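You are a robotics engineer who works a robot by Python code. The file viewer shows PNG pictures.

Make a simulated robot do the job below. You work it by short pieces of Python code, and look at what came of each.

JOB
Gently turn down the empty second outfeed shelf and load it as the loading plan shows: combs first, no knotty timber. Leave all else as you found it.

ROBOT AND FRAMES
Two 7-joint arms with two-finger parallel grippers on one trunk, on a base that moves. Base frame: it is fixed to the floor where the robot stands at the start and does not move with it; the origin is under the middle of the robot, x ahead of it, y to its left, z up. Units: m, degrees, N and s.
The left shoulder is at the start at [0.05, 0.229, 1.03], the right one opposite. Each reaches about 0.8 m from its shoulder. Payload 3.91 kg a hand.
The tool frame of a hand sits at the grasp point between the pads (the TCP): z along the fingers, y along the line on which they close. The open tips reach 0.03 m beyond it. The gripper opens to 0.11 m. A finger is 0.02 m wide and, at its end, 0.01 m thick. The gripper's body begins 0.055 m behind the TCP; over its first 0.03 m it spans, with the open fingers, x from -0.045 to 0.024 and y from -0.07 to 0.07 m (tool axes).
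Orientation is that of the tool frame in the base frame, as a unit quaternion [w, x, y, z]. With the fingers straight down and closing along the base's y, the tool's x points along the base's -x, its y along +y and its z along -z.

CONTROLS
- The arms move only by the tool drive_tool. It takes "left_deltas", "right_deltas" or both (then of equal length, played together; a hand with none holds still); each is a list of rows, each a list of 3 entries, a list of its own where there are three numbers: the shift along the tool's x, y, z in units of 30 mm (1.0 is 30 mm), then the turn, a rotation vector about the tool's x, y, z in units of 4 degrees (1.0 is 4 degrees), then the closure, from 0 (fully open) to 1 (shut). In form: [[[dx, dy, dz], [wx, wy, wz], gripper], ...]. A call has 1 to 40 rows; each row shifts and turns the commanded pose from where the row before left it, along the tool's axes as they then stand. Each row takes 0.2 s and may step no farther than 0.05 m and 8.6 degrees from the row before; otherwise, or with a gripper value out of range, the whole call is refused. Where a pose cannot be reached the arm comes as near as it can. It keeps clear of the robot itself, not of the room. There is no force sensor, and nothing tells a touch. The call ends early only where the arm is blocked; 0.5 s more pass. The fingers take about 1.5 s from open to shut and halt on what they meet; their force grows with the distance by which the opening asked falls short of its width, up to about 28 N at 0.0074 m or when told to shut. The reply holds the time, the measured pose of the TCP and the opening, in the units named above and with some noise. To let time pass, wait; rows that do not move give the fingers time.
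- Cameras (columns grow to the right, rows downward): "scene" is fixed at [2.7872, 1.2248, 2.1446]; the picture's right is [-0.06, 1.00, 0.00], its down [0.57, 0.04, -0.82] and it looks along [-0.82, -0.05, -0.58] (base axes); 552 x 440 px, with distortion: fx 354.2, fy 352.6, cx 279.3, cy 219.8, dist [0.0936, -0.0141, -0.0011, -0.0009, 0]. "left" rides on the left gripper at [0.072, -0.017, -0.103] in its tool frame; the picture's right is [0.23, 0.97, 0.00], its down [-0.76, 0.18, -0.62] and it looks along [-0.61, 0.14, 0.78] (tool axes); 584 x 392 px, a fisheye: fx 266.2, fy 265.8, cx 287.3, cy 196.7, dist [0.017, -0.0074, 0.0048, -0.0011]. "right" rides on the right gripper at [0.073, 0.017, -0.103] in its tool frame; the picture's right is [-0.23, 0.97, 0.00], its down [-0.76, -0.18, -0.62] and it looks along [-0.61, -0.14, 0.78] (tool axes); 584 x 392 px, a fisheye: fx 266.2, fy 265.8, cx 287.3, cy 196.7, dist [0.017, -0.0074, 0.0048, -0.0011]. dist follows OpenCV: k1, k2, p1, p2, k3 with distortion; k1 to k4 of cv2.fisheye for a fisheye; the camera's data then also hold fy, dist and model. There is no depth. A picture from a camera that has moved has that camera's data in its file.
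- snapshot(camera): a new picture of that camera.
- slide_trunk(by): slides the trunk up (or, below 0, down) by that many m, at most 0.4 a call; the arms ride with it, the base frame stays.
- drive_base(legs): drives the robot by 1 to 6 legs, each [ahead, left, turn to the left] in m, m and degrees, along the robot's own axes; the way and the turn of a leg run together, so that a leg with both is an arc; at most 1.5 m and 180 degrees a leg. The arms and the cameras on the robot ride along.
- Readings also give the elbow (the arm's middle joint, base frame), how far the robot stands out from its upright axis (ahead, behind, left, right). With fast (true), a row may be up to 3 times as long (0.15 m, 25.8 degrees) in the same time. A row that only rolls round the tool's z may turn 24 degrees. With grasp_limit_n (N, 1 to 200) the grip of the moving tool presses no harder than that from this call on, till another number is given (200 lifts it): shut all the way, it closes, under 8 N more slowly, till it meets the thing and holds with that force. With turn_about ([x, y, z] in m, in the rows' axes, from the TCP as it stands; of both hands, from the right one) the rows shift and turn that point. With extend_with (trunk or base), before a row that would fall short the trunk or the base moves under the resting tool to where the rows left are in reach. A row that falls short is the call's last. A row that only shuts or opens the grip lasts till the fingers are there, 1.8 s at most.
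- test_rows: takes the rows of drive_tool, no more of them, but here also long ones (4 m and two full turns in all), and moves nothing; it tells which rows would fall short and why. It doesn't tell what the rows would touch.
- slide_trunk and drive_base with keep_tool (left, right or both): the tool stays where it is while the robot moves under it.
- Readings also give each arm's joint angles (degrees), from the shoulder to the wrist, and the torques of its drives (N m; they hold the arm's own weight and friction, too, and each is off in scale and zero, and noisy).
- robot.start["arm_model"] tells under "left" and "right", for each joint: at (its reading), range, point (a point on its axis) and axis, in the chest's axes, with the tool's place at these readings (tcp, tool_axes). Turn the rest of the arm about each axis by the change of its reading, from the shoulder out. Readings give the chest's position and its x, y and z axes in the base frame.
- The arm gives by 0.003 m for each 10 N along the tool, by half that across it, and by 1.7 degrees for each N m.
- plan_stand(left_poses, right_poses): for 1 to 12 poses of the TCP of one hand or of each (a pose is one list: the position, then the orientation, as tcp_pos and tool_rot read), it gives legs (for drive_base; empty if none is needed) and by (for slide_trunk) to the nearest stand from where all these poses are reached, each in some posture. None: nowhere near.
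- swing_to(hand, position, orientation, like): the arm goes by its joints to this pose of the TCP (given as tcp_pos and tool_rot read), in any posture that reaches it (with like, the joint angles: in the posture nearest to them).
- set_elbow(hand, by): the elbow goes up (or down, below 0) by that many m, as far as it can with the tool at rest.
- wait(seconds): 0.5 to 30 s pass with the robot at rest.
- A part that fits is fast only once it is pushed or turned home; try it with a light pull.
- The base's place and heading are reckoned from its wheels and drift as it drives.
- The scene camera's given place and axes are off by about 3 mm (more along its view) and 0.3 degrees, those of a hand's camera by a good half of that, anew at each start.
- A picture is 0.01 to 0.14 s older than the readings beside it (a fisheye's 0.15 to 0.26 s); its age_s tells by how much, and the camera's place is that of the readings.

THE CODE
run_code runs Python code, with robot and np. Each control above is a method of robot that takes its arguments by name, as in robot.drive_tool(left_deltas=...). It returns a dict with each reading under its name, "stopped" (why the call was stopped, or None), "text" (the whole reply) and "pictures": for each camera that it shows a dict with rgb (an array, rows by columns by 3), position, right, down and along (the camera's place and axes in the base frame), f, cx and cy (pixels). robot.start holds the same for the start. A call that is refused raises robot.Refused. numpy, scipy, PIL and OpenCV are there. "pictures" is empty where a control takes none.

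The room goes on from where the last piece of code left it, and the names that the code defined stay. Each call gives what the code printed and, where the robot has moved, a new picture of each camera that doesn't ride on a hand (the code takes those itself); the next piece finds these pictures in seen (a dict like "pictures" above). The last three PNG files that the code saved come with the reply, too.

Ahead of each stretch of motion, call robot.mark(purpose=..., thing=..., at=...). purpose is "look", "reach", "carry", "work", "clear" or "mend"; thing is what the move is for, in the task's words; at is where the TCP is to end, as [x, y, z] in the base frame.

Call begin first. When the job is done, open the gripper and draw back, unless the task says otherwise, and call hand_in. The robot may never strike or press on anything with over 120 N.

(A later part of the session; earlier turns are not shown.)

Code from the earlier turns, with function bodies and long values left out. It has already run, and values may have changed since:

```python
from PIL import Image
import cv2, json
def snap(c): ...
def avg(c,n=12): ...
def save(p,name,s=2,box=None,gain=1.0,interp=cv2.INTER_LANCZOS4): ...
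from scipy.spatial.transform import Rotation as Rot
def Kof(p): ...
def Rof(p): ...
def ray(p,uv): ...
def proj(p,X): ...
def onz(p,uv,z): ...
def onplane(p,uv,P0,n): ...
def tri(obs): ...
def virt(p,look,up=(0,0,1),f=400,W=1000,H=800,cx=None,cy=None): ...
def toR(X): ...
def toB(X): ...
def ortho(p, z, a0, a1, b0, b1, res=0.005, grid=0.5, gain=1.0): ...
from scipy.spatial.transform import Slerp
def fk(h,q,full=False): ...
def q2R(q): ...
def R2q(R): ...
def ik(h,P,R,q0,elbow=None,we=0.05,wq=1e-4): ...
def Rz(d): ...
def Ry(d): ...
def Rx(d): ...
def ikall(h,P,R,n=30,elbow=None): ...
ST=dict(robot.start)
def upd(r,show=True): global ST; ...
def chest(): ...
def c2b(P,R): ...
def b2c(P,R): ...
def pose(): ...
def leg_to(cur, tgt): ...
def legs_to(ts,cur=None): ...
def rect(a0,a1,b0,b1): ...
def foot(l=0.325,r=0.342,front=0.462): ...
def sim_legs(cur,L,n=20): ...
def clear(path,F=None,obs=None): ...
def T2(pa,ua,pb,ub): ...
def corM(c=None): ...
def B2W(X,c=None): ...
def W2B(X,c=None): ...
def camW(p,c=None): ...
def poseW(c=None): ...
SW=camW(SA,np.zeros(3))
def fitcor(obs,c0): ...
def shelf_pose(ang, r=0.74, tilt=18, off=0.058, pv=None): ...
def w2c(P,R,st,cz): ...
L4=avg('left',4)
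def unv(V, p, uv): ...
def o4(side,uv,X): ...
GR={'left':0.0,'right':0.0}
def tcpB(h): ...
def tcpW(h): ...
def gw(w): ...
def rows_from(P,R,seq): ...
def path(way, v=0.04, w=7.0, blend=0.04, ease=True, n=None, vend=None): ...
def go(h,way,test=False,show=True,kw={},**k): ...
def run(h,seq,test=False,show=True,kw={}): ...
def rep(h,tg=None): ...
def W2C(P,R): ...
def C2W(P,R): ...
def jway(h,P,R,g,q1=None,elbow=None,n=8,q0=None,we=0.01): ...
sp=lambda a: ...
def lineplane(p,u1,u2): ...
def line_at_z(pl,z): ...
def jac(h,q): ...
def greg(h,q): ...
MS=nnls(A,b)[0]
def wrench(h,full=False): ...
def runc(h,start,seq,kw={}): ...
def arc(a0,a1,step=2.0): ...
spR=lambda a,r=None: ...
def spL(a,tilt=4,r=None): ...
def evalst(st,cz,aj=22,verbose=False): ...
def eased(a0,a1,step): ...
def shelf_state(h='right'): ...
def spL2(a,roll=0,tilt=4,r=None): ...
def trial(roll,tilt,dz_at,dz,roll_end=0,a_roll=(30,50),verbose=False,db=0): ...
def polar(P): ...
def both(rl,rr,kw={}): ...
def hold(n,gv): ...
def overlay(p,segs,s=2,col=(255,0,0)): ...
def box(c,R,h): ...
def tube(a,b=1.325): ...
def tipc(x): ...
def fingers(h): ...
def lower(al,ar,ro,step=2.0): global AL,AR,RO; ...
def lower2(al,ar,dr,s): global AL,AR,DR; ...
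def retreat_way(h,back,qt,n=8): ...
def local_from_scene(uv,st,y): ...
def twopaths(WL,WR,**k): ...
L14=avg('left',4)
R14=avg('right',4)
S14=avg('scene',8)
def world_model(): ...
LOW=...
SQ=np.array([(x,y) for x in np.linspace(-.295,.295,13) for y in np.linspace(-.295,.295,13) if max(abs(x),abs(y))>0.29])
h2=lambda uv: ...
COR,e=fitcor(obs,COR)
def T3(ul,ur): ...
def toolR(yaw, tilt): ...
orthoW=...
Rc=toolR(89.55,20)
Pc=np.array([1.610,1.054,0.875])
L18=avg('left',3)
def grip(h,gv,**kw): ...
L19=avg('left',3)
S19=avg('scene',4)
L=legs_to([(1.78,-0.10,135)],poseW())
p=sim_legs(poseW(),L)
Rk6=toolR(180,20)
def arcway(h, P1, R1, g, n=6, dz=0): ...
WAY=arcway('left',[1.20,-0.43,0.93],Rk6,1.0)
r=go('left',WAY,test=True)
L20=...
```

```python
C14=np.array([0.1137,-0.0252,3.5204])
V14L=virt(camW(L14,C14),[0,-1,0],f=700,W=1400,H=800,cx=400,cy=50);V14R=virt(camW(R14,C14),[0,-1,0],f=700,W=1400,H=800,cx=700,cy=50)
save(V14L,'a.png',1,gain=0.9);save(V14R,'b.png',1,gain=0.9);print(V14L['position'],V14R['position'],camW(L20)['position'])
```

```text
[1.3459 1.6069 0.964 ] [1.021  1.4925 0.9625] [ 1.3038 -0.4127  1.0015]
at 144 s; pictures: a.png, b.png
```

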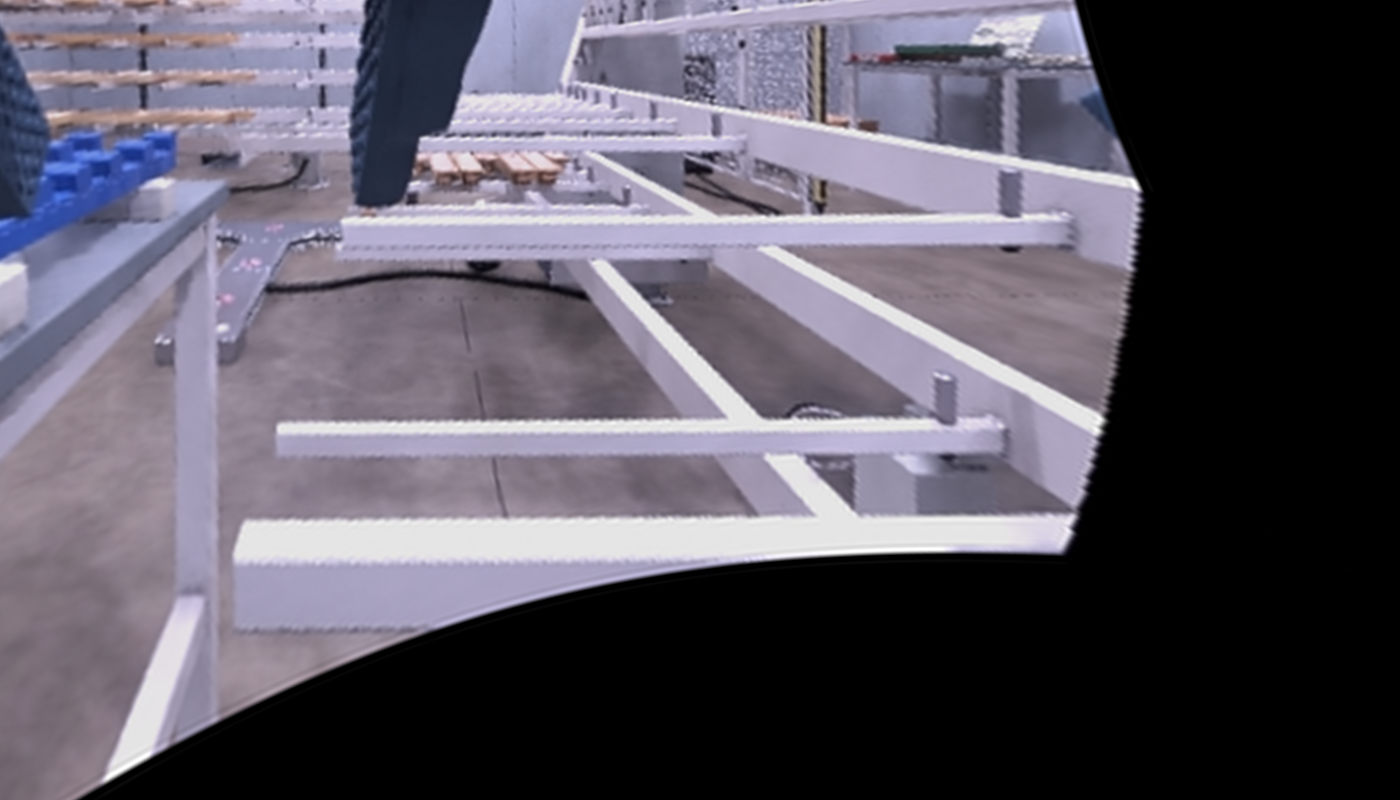

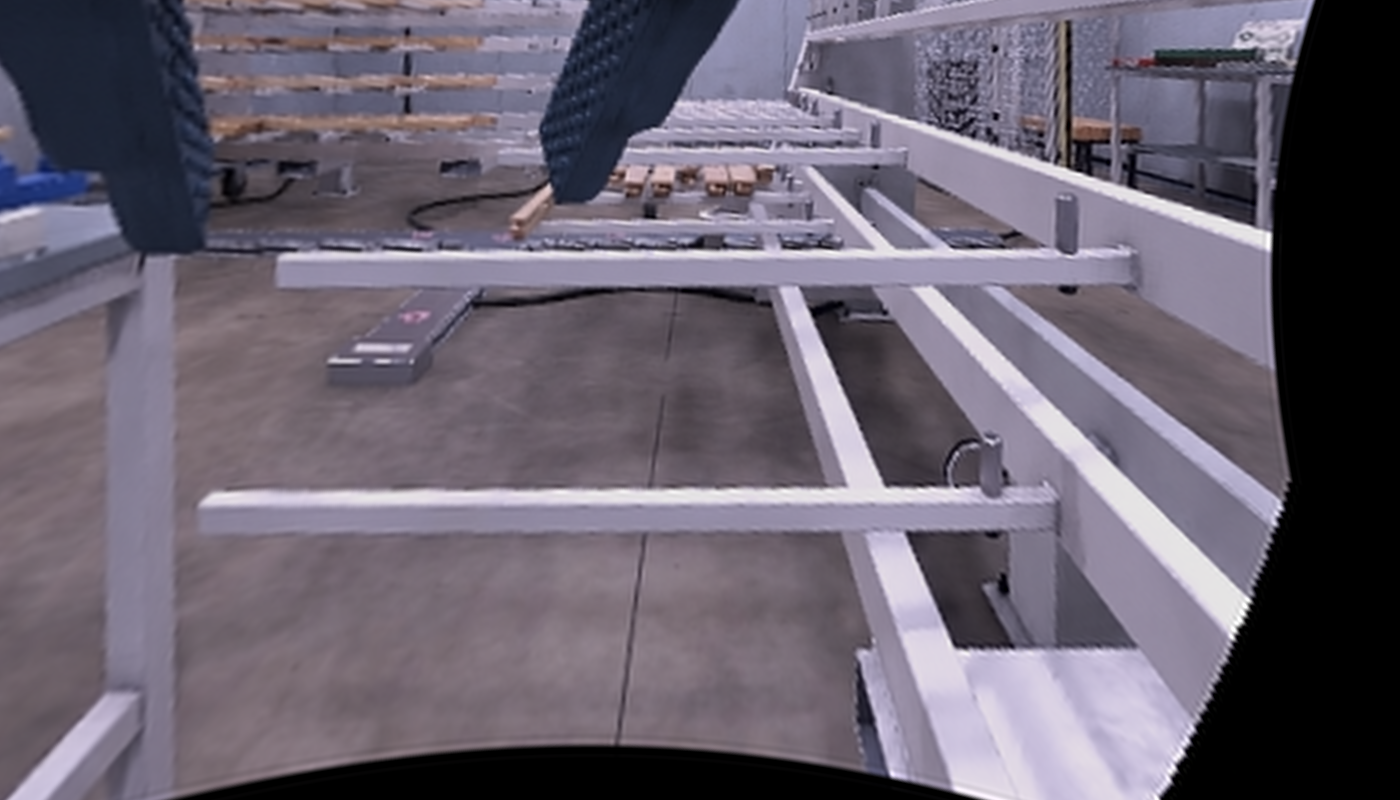

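```python
T4=lambda ul,ur:tri([(V14L,np.array(ul,float)),(V14R,np.array(ur,float))])
for nm,ul,ur in[('s2 tip top',(342,224),(277,260)),('s2 tip bot',(342,250),(277,290)),('s2 root',(1070,221),(1135,256)),('s2 pin',(1010,170),(1067,195)),('s1 tip',(277,434),(200,506)),('s1 root',(1003,429),(1057,501)),('s1 pin',(945,375),(991,435)),('floor rail',(237,360),(412,385)),('floor rail2',(156,361),(329,385))]:
    print(nm,*T4(ul,ur))
def line_az(la,lb,b):
    pl=[lineplane(V14L,*la),lineplane(V14R,*lb)];A=np.array([q[0][[0,2]] for q in pl]);r=np.array([q[1]-q[0][1]*b for q in pl]);return np.linalg.solve(A,r)
for nm,la,lb in[('rail topfront',((766,457),(590,262)),((866,535),(778,290))),('rail topback',((800,455),(610,262)),((903,533),(797,290))),('b1 topfront',((1100,440),(765,252)),((1238,640),(915,290))),('b1 topback',((1100,420),(782,248)),((1252,600),(935,287)))]:
    print(nm,line_az(la,lb,0.85),line_az(la,lb,0.3))
```

```text
s2 tip top [1.4083 0.8513 0.7732] [array([0.2, 2.8]), array([ 0.1, -3.3])]
s2 tip bot [1.4083 0.8513 0.7454] [array([0.2, 2.5]), array([ 0.2, -3. ])]
s2 root [0.6271 0.8572 0.7782] [array([1.2, 2.5]), array([-1., -3.])]
s2 pin [0.6833 0.8474 0.8313] [array([0.7, 2.3]), array([-0.6, -2.7])]
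s1 tip [1.4785 0.8516 0.5473] [array([0.2, 2.1]), array([ 0.3, -2.6])]
s1 root [0.6977 0.8563 0.5552] [array([1.6, 2.3]), array([-1.3, -2.8])]
s1 pin [0.7534 0.8472 0.6094] [array([1. , 1.7]), array([-0.8, -2.1])]
floor rail [ 1.8284 -0.4693  0.0341] [array([0.3, 3.5]), array([-0.1, -3.8])]
floor rail2 [ 2.0856 -0.5163  0.011 ] [array([0.2, 3.2]), array([ 0. , -3.4])]
rail topfront [0.8186 0.3781] [0.8286 0.388 ]
rail topback [0.7774 0.3879] [0.789  0.4008]
b1 topfront [0.6929 0.6006] [0.7078 0.6112]
b1 topback [0.6617 0.6032] [0.6856 0.6229]
at 144 s; pictures: none, as the robot has not moved
```

```python
p=camW(L14,C14);Vc=virt(p,[0,-1,0],f=3500,W=1400,H=700,cx=3950,cy=-800);save(Vc,'a.png',1,gain=1.2);print(Vc['position'])
p=camW(L4,C14);Vd=virt(p,[0,-1,0],f=4000,W=1400,H=700,cx=2400,cy=-700);save(Vd,'b.png',1,gain=1.2);print(Vd['position'])
```

```text
[1.3459 1.6069 0.964 ]
[1.4279 1.7455 0.973 ]
at 144 s; pictures: a.png, b.png
```

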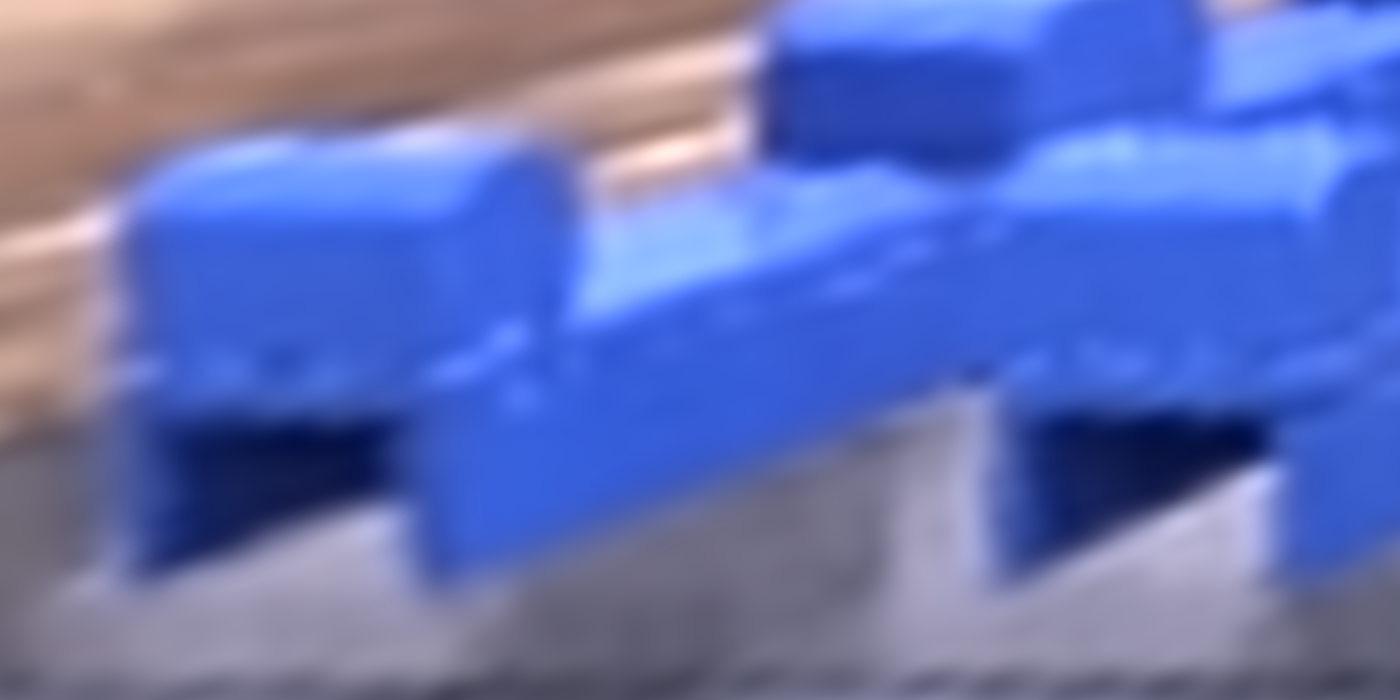

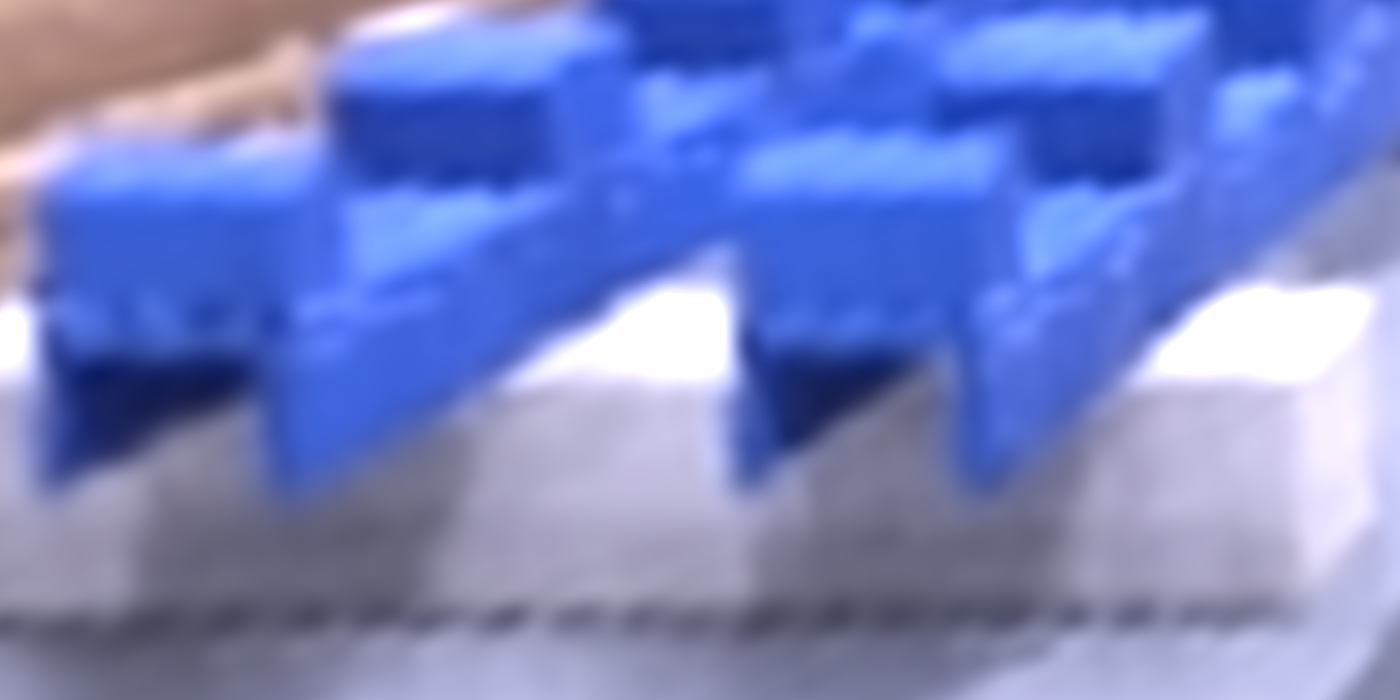

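```python
def samp(p,X):
    uv=proj(p,X.reshape(-1,3)).reshape(X.shape[:-1]+(2,)).astype(np.float32)
    return cv2.remap(np.asarray(p['rgb']).astype(np.float32),uv[...,0],uv[...,1],cv2.INTER_CUBIC)
def edge_b(p,z,a0,a1,b,w=0.008,ch=None):
    # edge running along a: its b in plane z, from the profile averaged over a0..a1
    A=np.linspace(a0,a1,30);B=np.arange(b-w,b+w,0.0002);BB,AA=np.meshgrid(B,A)
    im=samp(p,np.dstack([AA,BB,np.full(AA.shape,z)])).mean(0)
    gq=np.linalg.norm(np.gradient(im,axis=0),axis=1);i=gq.argmax();m=np.abs(np.arange(len(B))-i)<10;ww=np.maximum(gq-0.5*gq[i],0)*m
    return float((B*ww).sum()/ww.sum()),float(gq[i])
def edge_a(p,z,b0,b1,a,w=0.008):
    B=np.linspace(b0,b1,30);A=np.arange(a-w,a+w,0.0002);AA,BB=np.meshgrid(A,B)
    im=samp(p,np.dstack([AA,BB,np.full(AA.shape,z)])).mean(0)
    gq=np.linalg.norm(np.gradient(im,axis=0),axis=1);i=gq.argmax();m=np.abs(np.arange(len(A))-i)<10;ww=np.maximum(gq-0.5*gq[i],0)*m
    return float((A*ww).sum()/ww.sum()),float(gq[i])
def arm_b(p,b,a0,a1,zt=0.777,w=0.006):
    # centre of an arm from its two outlines (far top edge, near bottom edge)
    s=np.sign(b-p['position'][1]);e1=edge_b(p,zt-0.0006,a0,a1,b+s*0.0095,w);e2=edge_b(p,zt-0.0294,a0,a1,b-s*0.0095,w)
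    return round(e1[0]-s*0.0095,4),round(e2[0]+s*0.0095,4),round(e1[1],1),round(e2[1],1)
p=camW(L20)
for a in(1.2,1.16,1.06,0.88,0.80): print(a,'7',arm_b(p,-0.219,a-0.015,a+0.015),'6',arm_b(p,-0.568,a-0.015,a+0.015),'5',arm_b(p,-0.748,a-0.015,a+0.015),'8',arm_b(p,0.155,a-0.015,a+0.015,w=0.012))
print('6',arm_b(p,-0.568,1.27,1.29))
for nm,z,a in[('b1 back',0.775,0.91),('b1 front',0.775,0.951),('rail back',0.775,1.106)]:
    print(nm,[np.round(edge_a(p,z,b0,b1,a),4) for b0,b1 in[(-0.05,0.0),(-0.12,-0.08),(-0.20,-0.16),(-0.29,-0.26),(-0.36,-0.335),(-0.69,-0.66)]])
```

```text
code63:10: RuntimeWarning: invalid value encountered in scalar divide
  return float((B*ww).sum()/ww.sum()),float(gq[i])
1.2 7 (np.float64(-0.2207), np.float64(-0.2155), 22.0, 0.6) 6 (np.float64(-0.5669), np.float64(-0.5672), 3.2, 2.4) 5 (np.float64(-0.7467), np.float64(-0.7494), 0.6, 4.4) 8 (np.float64(nan), np.float64(nan), 0.0, 0.0)
1.16 7 (np.float64(-0.2204), np.float64(-0.2205), 23.9, 7.1) 6 (np.float64(-0.5671), np.float64(-0.5656), 9.2, 4.0) 5 (np.float64(-0.7474), np.float64(-0.7491), 2.7, 3.8) 8 (np.float64(nan), np.float64(nan), 0.0, 0.0)
1.06 7 (np.float64(-0.2197), np.float64(-0.2202), 15.8, 7.2) 6 (np.float64(-0.5661), np.float64(-0.5667), 2.1, 2.7) 5 (np.float64(-0.7463), np.float64(-0.7491), 0.8, 2.6) 8 (np.float64(nan), np.float64(nan), 0.0, 0.0)
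0.88 7 (np.float64(-0.2185), np.float64(-0.2183), 13.7, 2.8) 6 (np.float64(-0.5624), np.float64(-0.5668), 0.4, 2.0) 5 (np.float64(-0.7458), np.float64(-0.7452), 8.3, 2.7) 8 (np.float64(0.1498), np.float64(0.1488), 6.0, 3.4)
0.8 7 (np.float64(-0.2181), np.float64(-0.2187), 14.4, 7.4) 6 (np.float64(-0.5627), np.float64(-0.5645), 8.1, 6.4) 5 (np.float64(-0.7454), np.float64(-0.7459), 8.1, 4.2) 8 (np.float64(0.1508), np.float64(0.1512), 5.9, 3.1)
6 (np.float64(-0.5662), np.float64(-0.567), 5.2, 4.8)
b1 back [array([0.9118, 7.9799]), array([0.912 , 6.5544]), array([0.9115, 6.4526]), array([0.9113, 8.5227]), array([0.9112, 5.9622]), array([0.9107, 4.2982])]
b1 front [array([0.9518, 5.0443]), array([0.9515, 5.361 ]), array([0.9519, 5.1281]), array([0.9513, 5.2104]), array([0.9514, 5.7284]), array([0.9512, 4.4505])]
rail back [array([1.1132, 2.9279]), array([ 1.1055, 17.0599]), array([ 1.1056, 24.1548]), array([ 1.1055, 25.0168]), array([ 1.1054, 23.8513]), array([1.1011, 0.5537])]
at 144 s; pictures: none, as the robot has not moved
```

```python
Rk6=toolR(179.7,20);P6=np.array([1.197,-0.5675,0.7986])
go('left',[(P6+[0,0,0.075],Rk6,1.0),(P6+[0,0,0.028],Rk6,1.0)],v=0.03,blend=0.03)
L21=avg('left',6);save(L21,'a.png',2);p=camW(L21);print(p['position'])
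for a in(1.24,1.2,1.16,1.1,1.06,1.0): print(a,'7',np.array(arm_b(p,-0.219,a-0.015,a+0.015,w=0.02)),'5',np.array(arm_b(p,-0.748,a-0.015,a+0.015,w=0.012)))
Image.fromarray(orthoW(p,0.777,0.6,1.4,-0.95,-0.15,0.0007,0.1)).save('b.png')
```

```text
t 145.9 stop None left [ 1.1983 -0.5688  0.8255] w 0.03 err mm [ 1.3 -1.3 -1.1] deg 0.14 
   q [-19.6  31.2  78.5  72.4  35.8 -81.3 -30.6] tau [-2.24 12.65  3.36  5.95  0.1   0.55  0.01] elb [ 1.5174 -0.4092  0.9772] cz 1.219
[ 1.3024 -0.5524  0.8968]
1.24 7 [nan nan  0.  0.] 5 [-0.7487 -0.7488 14.1    14.1   ]
1.2 7 [nan nan  0.  0.] 5 [-0.7486 -0.7485 11.5     9.7   ]
1.16 7 [    nan -0.2315  0.      4.1   ] 5 [-0.7486 -0.7504 10.4     6.4   ]
1.1 7 [-0.226  -0.2352  3.2     7.1   ] 5 [-0.7485 -0.7502 11.3     4.4   ]
1.06 7 [-0.2135 -0.2347  6.7     8.4   ] 5 [-0.7484 -0.7502 11.      3.7   ]
1.0 7 [-0.2138 -0.2117  8.2     3.1   ] 5 [-0.7493 -0.7491  0.9     4.9   ]
at 146 s; pictures: scene, a.png, b.png
```

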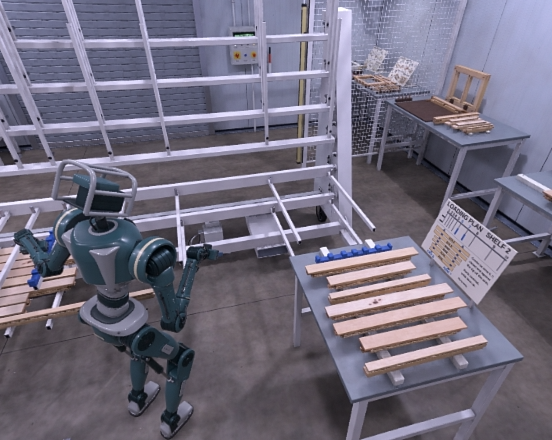

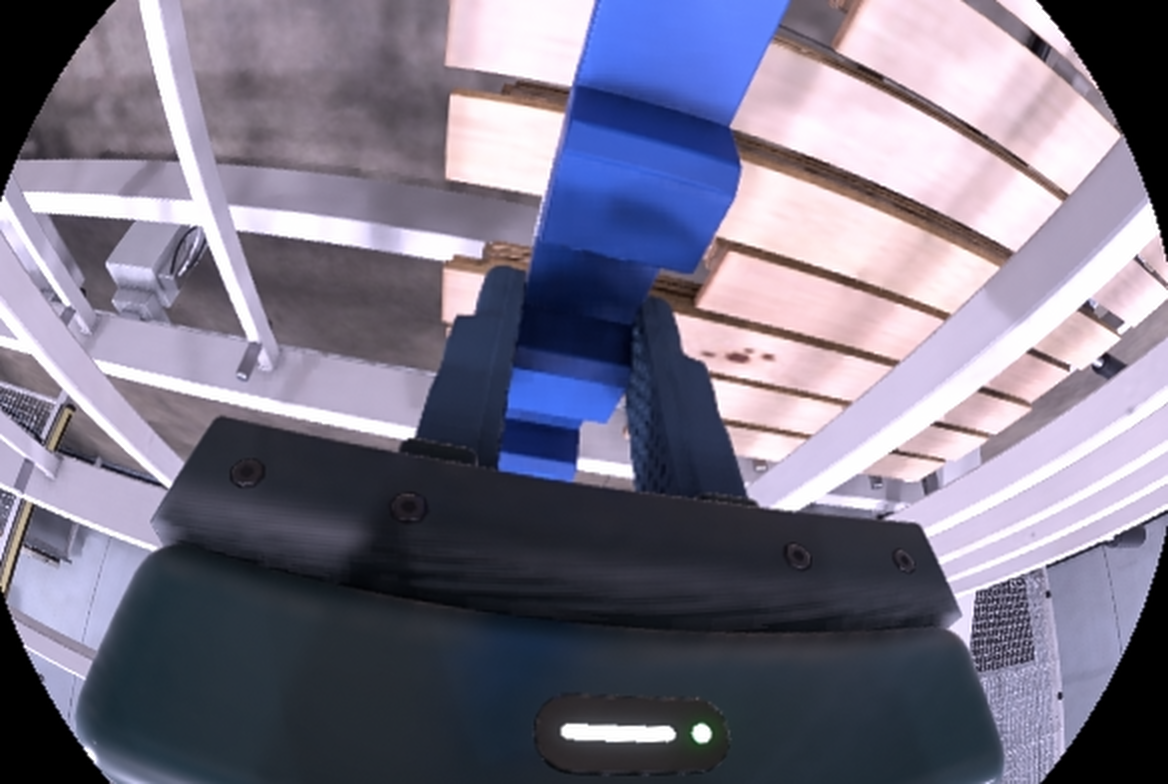

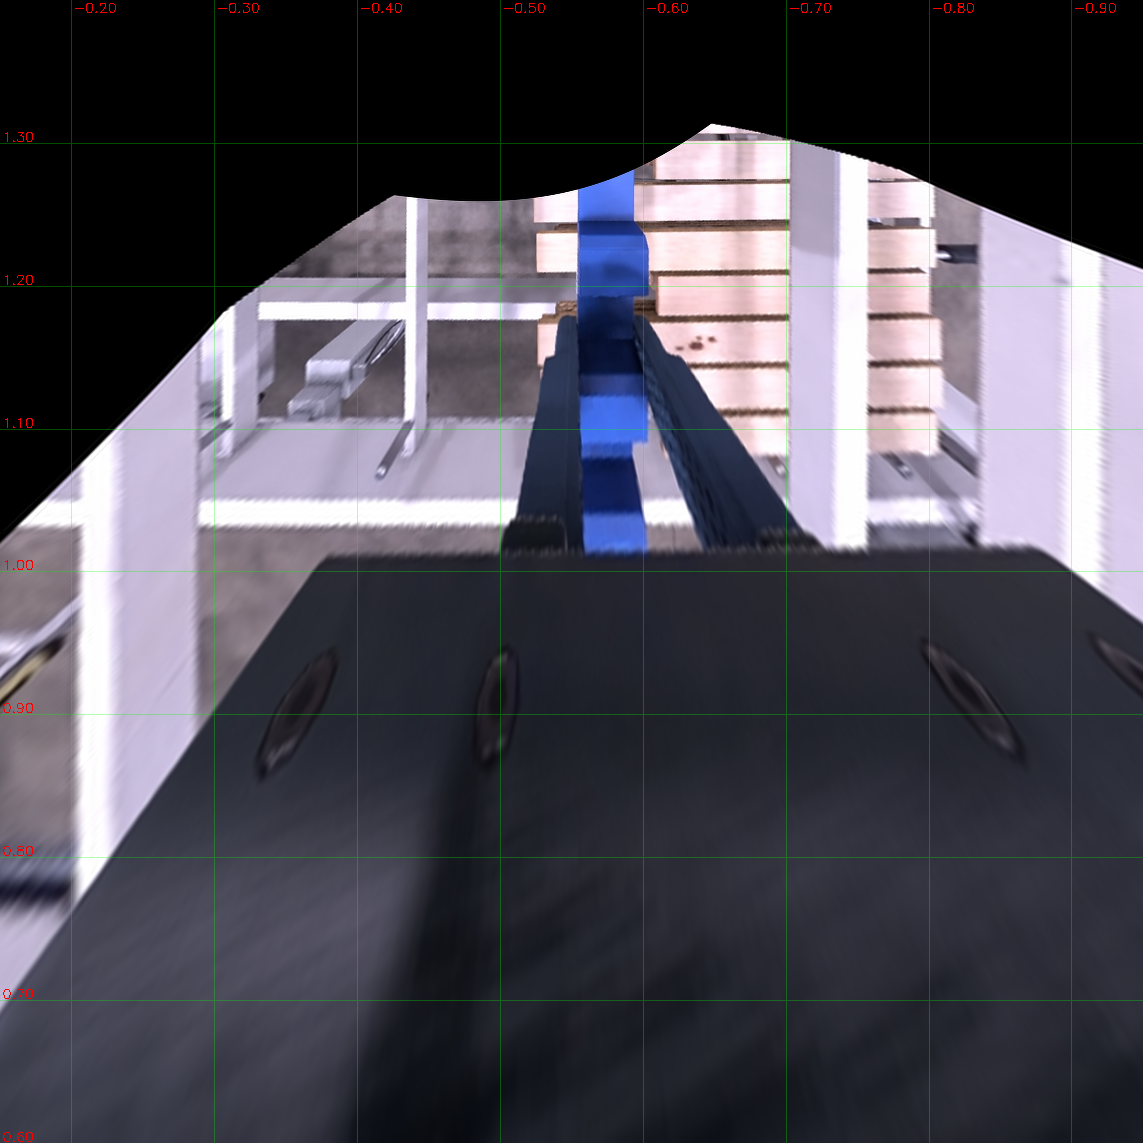

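```python
def tau(h): return np.array(ST[h+'_joint torques'])
def dF(h,t0,q0):
    q=ST[h+'_joint angles'];dt=(tau(h)-greg(h,q)@MS)-(t0-greg(h,q0)@MS);J=jac(h,q);W=np.array([1,1,1,1,4,4,4.]);C=corM()[0]@chest()[1]
    w=-np.linalg.lstsq(J.T*W[:,None],dt*W,rcond=None)[0];print('   F',np.round(C@w[:3],1),'M',np.round(C@w[3:],2))
ref=(tau('left'),ST['left_joint angles'])
P6=np.array([1.194,-0.566,0.7986])
go('left',[(P6+[0,0,0.018],Rk6,1.0),(P6+[0,0,0.002],Rk6,1.0)],v=0.007,blend=0.003);dF('left',*ref)
L22=avg('left',3);save(L22,'a.png',2)
S22=avg('scene',6);save(S22,'b.png',9,(0,190,110,310))
```

```text
t 147.3 stop None left [ 1.1934 -0.5681  0.8027] w 0.03 err mm [-0.6 -2.1  2.1] deg 0.48 
   q [-18.3  31.3  76.7  68.3  35.  -77.2 -31.9] tau [-0.27 10.28  1.67  4.84  0.74 -0.12  0.11] elb [ 1.5124 -0.4046  0.9743] cz 1.2191
   F [ 1.7 -4.1  4.4] M [-0.15  0.23 -0.07]
at 147 s; pictures: scene, a.png, b.png
```

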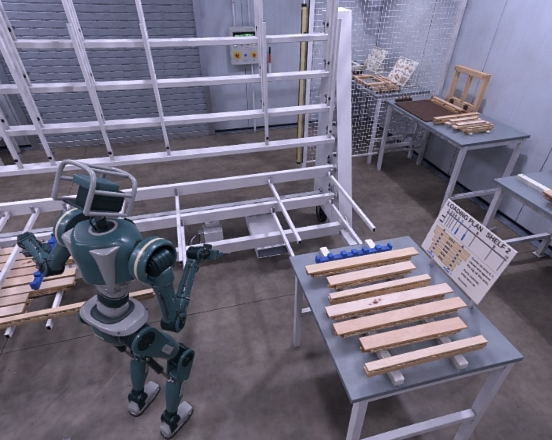

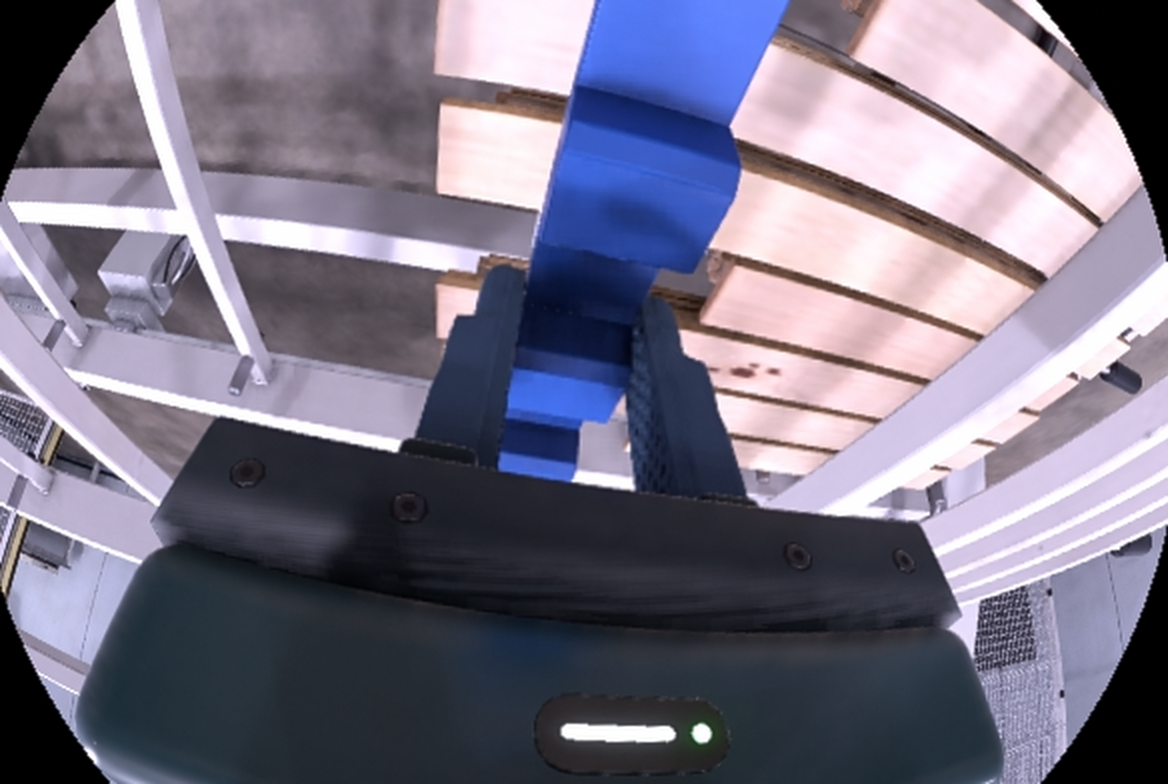

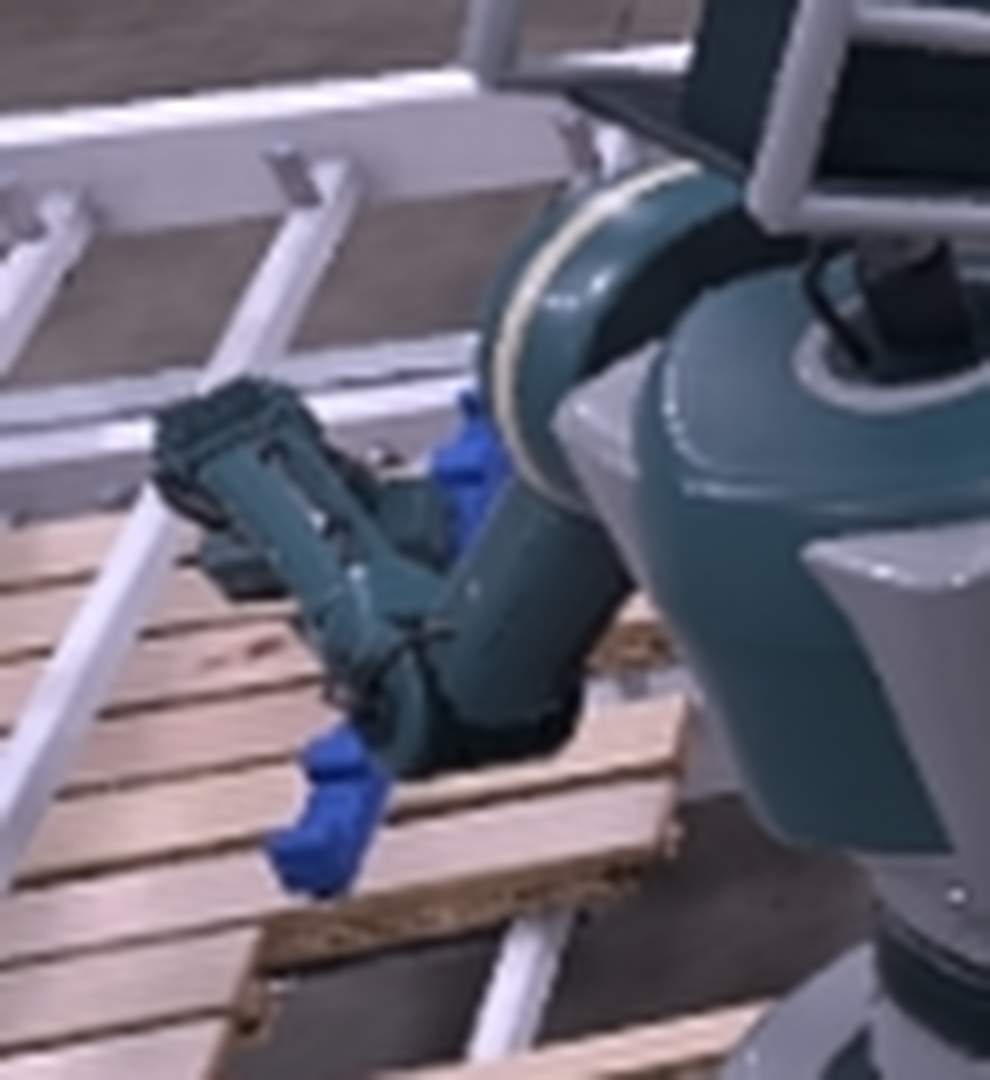

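```python
def nudge(h,dW,n=None,g=None,step=0.004,kw={}):
    # shift the commanded pose by dW (world), slowly
    dW=np.array(dW,float);n=n or max(1,int(np.ceil(np.linalg.norm(dW)/step)));R=tcpW(h)[1];g=GR[h] if g is None else g
    rows=[[(R.T@dW/n/0.03).tolist(),[0,0,0],float(g)] for i in range(n)]
    r=upd(robot.drive_tool(**{h+'_deltas':rows},**kw),False);GR[h]=g;rep(h);return r
robot.mark(purpose='carry',thing='comb',at=W2B([1.177,-0.568,0.80]).tolist())
nudge('left',[-0.014,-0.002,0],step=0.003);dF('left',*ref)
```

```text
t 148.5 stop None left [ 1.1912 -0.5668  0.803 ] w 0.03  
   q [-17.6  32.9  76.   65.7  34.9 -77.5 -32. ] tau [ 6.01 18.38  1.15  8.07  1.62  4.45  0.2 ] elb [ 1.5036 -0.4103  0.9798] cz 1.2195
   F [28.3  0.6 11.1] M [ 0.51  0.23 -0.41]
at 149 s; pictures: scene
```

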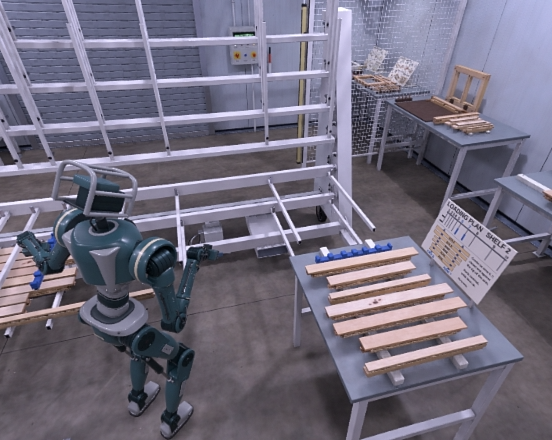

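```python
nudge('left',[0.0095,0.001,0.001],step=0.005);dF('left',*ref)
S23=avg('scene',12)
a=cv2.resize(S14['rgb'][268:300,22:54].astype(np.float32),None,fx=20,fy=20,interpolation=cv2.INTER_CUBIC);b=cv2.resize(S23['rgb'][268:300,22:54].astype(np.float32),None,fx=20,fy=20,interpolation=cv2.INTER_CUBIC)
Image.fromarray(np.clip(np.hstack([a,b]),0,255).astype(np.uint8)).save('a.png')
X=np.array([[1.40,-0.595,0.775],[1.41,-0.595,0.775],[1.40,-0.595,0.745]]);print((proj(SW,X)-[22,268]+0.5)*20)
```

```text
t 149.2 stop None left [ 1.1912 -0.5667  0.8029] w 0.0302  
   q [-18.   32.5  76.2  66.8  34.9 -77.8 -31.6] tau [ 0.63 12.73  2.34  6.54  0.97  1.69  0.08] elb [ 1.5074 -0.4075  0.9782] cz 1.2194
   F [ 3.9 -3.8  4.1] M [ 0.5  -1.01 -0.25]
[[218.1793 363.5258]
 [206.2967 391.0673]
 [264.4484 445.4401]]
at 149 s; pictures: scene, a.png
```

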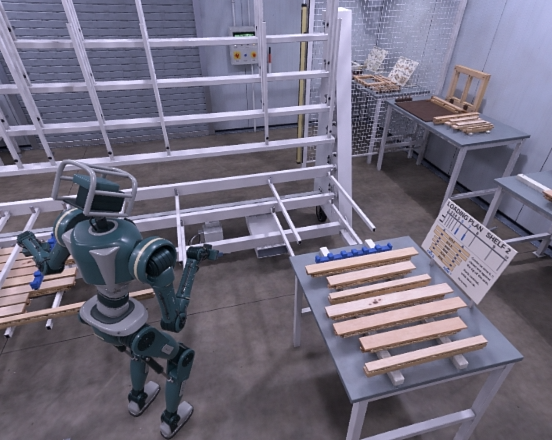

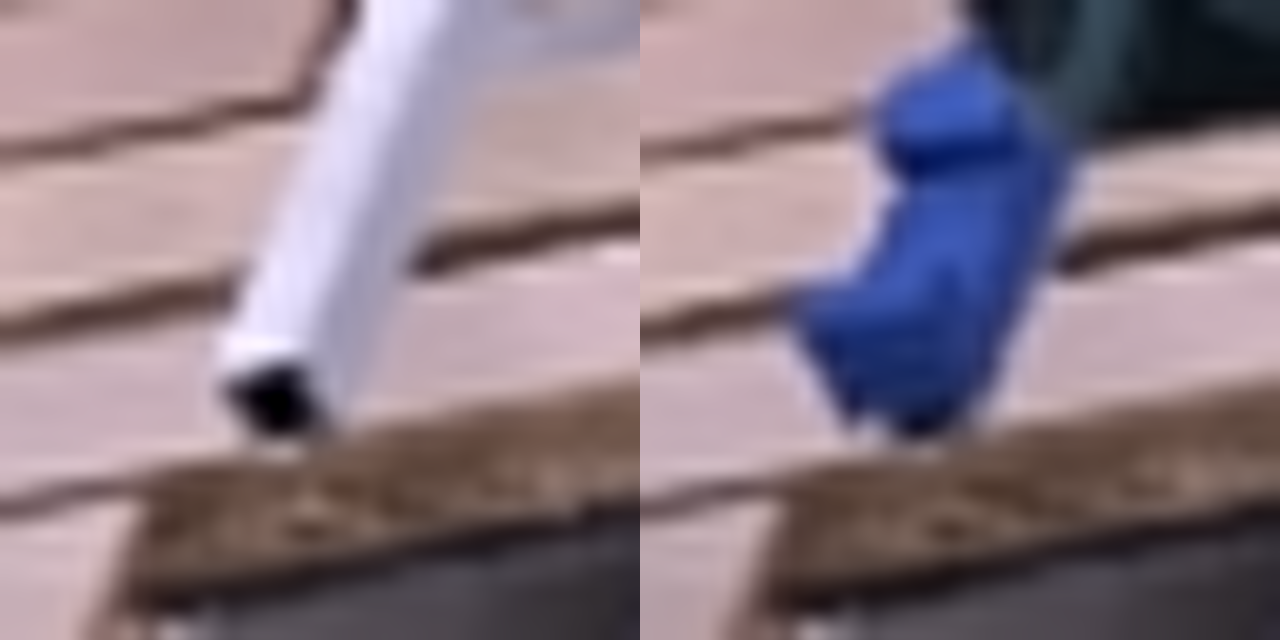

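```python
robot.mark(purpose='clear',thing='comb',at=W2B([1.24,-0.46,0.95]).tolist())
grip('left',gw(0.052))
P,R=tcpW('left')
go('left',[(P+[0.012,0,0.06],Rk6,gw(0.052)),(np.array([1.27,-0.45,0.96]),toolR(172,20),gw(0.052))],v=0.035)
L24=avg('left',6);save(L24,'a.png',2);p=camW(L24);print(p['position'])
Image.fromarray(orthoW(p,0.804,0.85,1.45,-0.8,-0.15,0.0005,0.05)).save('b.png')
```

```text
t 149.9 stop None left [ 1.1877 -0.5659  0.8023] w 0.0521  
   q [-17.7  32.1  76.1  67.   35.  -76.7 -31.8] tau [-2.12 11.15  3.14  5.95  0.11  0.45 -0.04] elb [ 1.5061 -0.4087  0.9764] cz 1.2195
t 152.2 stop None left [ 1.2722 -0.4507  0.9584] w 0.0521 err mm [ 2.2 -0.7 -1.6] deg 0.38 
   q [ -33.8   23.    79.2  117.8   50.2 -103.4   -9.3] tau [-2.88  7.7   4.47  4.28  0.06  0.32  0.03] elb [ 1.5903 -0.4301  0.9856] cz 1.2194
[ 1.3771 -0.4468  1.0318]
at 152 s; pictures: scene, a.png, b.png
```

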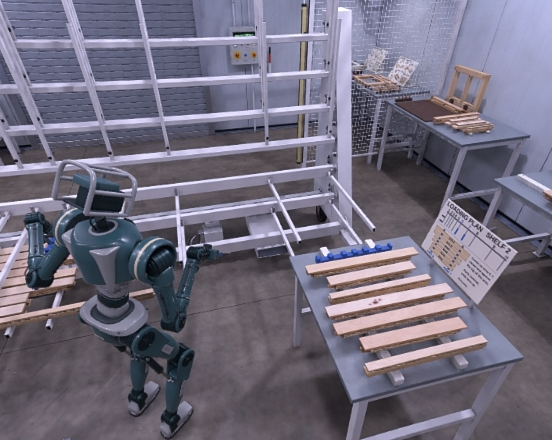

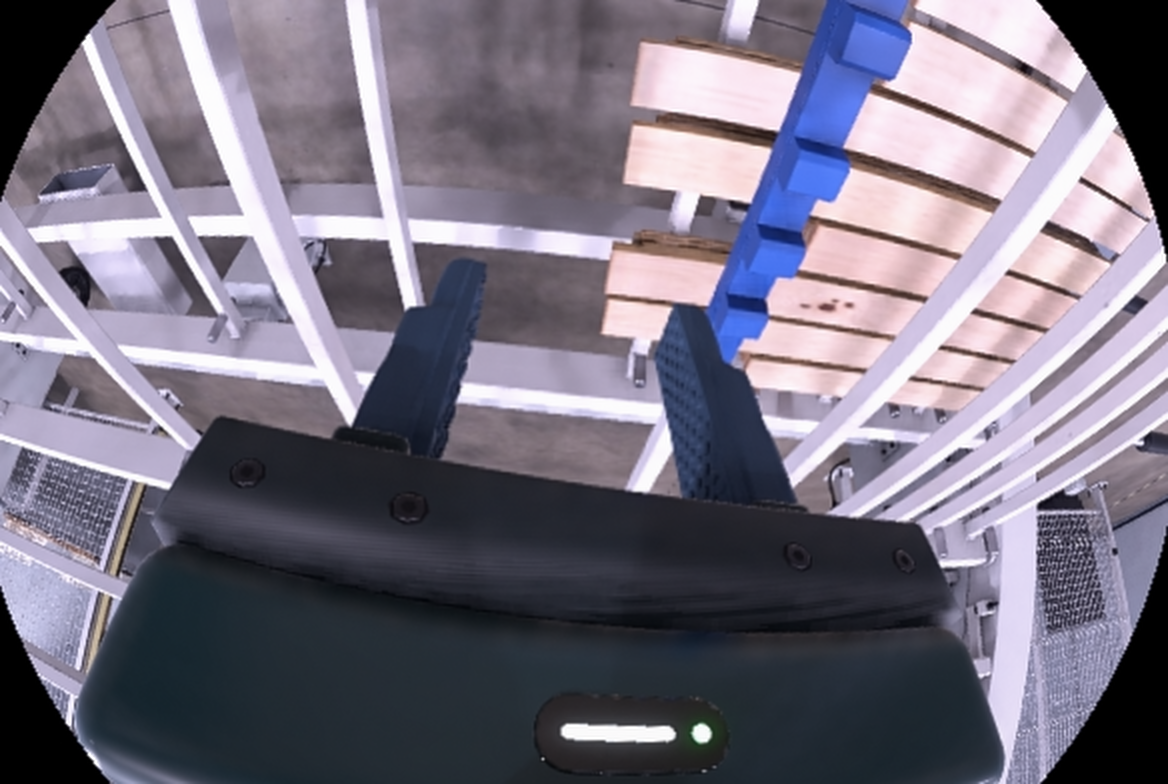

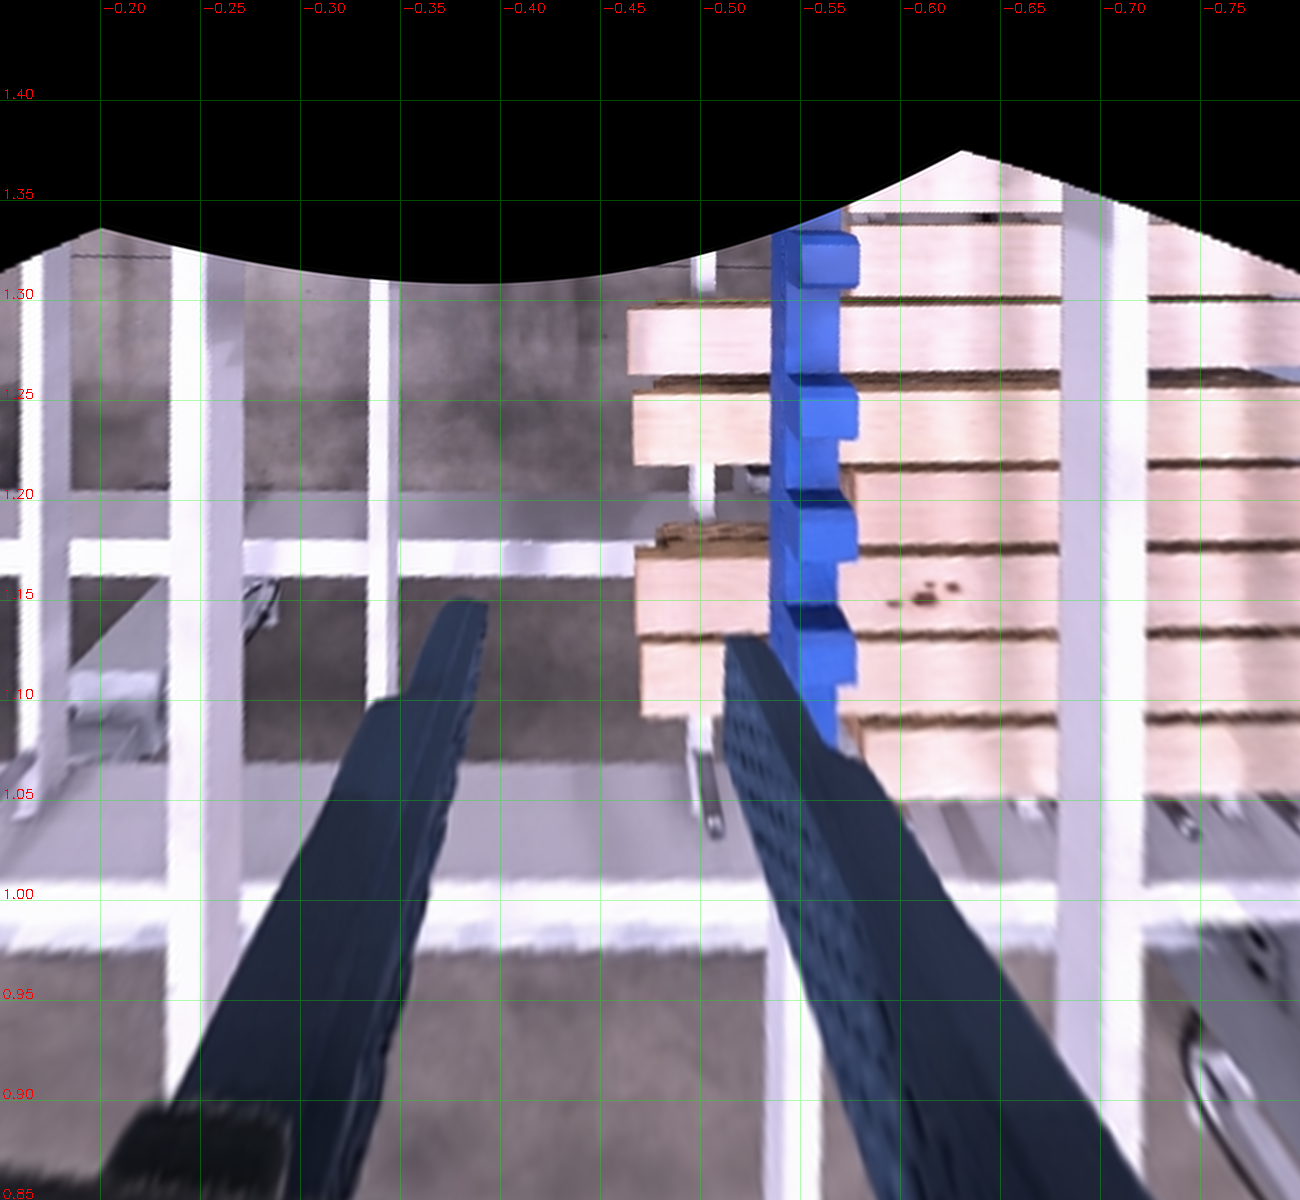

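```python
def compose(dc,about=(0,0)):
    # apply a further correction (da,db,deg about a point) to COR
    global COR
    R2=Rz(dc[2])[:2,:2];ab=np.array(about,float)
    t=R2@(COR[:2]-ab)+ab+np.array(dc[:2]);COR=np.array([t[0],t[1],COR[2]+dc[2]])
p=camW(L24)
for a in(1.3,1.22,1.15,1.05,0.93): print(a,'7',np.array(arm_b(p,-0.222,a-0.015,a+0.015,zt=0.781)),'5',np.array(arm_b(p,-0.743,a-0.015,a+0.015,zt=0.781)))
for b in(-0.1,-0.42,-0.5,-0.65): print(b,edge_a(p,0.599,b-0.02,b+0.02,0.679,0.015),edge_a(p,0.385,b-0.02,b+0.02,0.77,0.02))
C_RACK=COR.copy()
def rel(P,R,st):
    # pose (world) meant for stand st -> the same pose relative to the robot as it stands now
    now=poseW();Rr=Rz(now[2]-st[2]);return Rr@(np.array(P)-[st[0],st[1],0])+[now[0],now[1],0],Rr@R
STT=(1.92,0.40,92);Rc=toolR(89.55,20);Pc2=np.array([1.686,1.054,0.875]);Ph=Pc2-0.11*Rc[:,2]
WAY=arcway('left',*rel(Ph,Rc,STT),gw(0.052))
r=go('left',WAY,test=True)
if 'every row' in r['text']:
    robot.mark(purpose='reach',thing='comb',at=W2B(Pc2).tolist())
    go('left',WAY)
    upd(robot.drive_base(legs=legs_to([STT],poseW())),False);print(ST['stopped'],poseW());rep('left')
    L25=avg('left',6);Image.fromarray(orthoW(camW(L25),0.8765,1.55,1.95,0.85,1.45,0.0004)).save('b.png')
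    S25=avg('scene',8);save(S25,'a.png',9,(0,190,130,310))
```

```text
1.3 7 [-0.2232 -0.2228 16.9     1.7   ] 5 [-0.7428 -0.7434  7.2     9.7   ]
1.22 7 [-0.2224 -0.2217 21.      9.3   ] 5 [-0.7424 -0.7449  4.4     2.4   ]
1.15 7 [-0.222  -0.2214  4.7     9.4   ] 5 [-0.7419 -0.7418  9.2     4.5   ]
1.05 7 [-0.2215 -0.2212 13.7    13.3   ] 5 [-0.7411 -0.741   5.8     3.8   ]
0.93 7 [-0.2205 -0.2204 10.5     0.4   ] 5 [-0.7402 -0.7432  8.4     1.    ]
-0.1 (0.6777235377266093, 0.7035457491874695) (0.7674916334840458, 7.4592719078063965)
-0.42 (0.6803429727584162, 2.576535940170288) (0.7672947264245453, 6.536273956298828)
-0.5 (0.6782307591014777, 3.0558571815490723) (0.766159642873186, 4.316005706787109)
-0.65 (0.6806723158857159, 0.16743646562099457) (0.7893688908913508, 4.369442939758301)
20 rows: every row is in reach
t 156.5 stop None left [1.1897 0.1892 0.9809] w 0.0521 err mm [4.4 1.3 2.5] deg 0.28 
   q [ 51.9  17.5 -28.9  74.2  29.7 -95.8  18.9] tau [15.89  0.94  4.02  5.27 -0.19  0.45  0.01] elb [ 1.3509 -0.1139  1.0478] cz 1.2195
None (1.9192669107254023, 0.3955365584833266, 91.19322617894558)
t 160.1 stop None left [1.6967 1.0135 0.9794] w 0.0521  
   q [ 51.8  17.6 -28.8  74.3  29.8 -95.8  18.8] tau [15.62  0.97  4.06  5.31 -0.11  0.46  0.01] elb [1.6017 0.6846 1.0486] cz 1.2192
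at 160 s; pictures: scene, b.png, a.png
```

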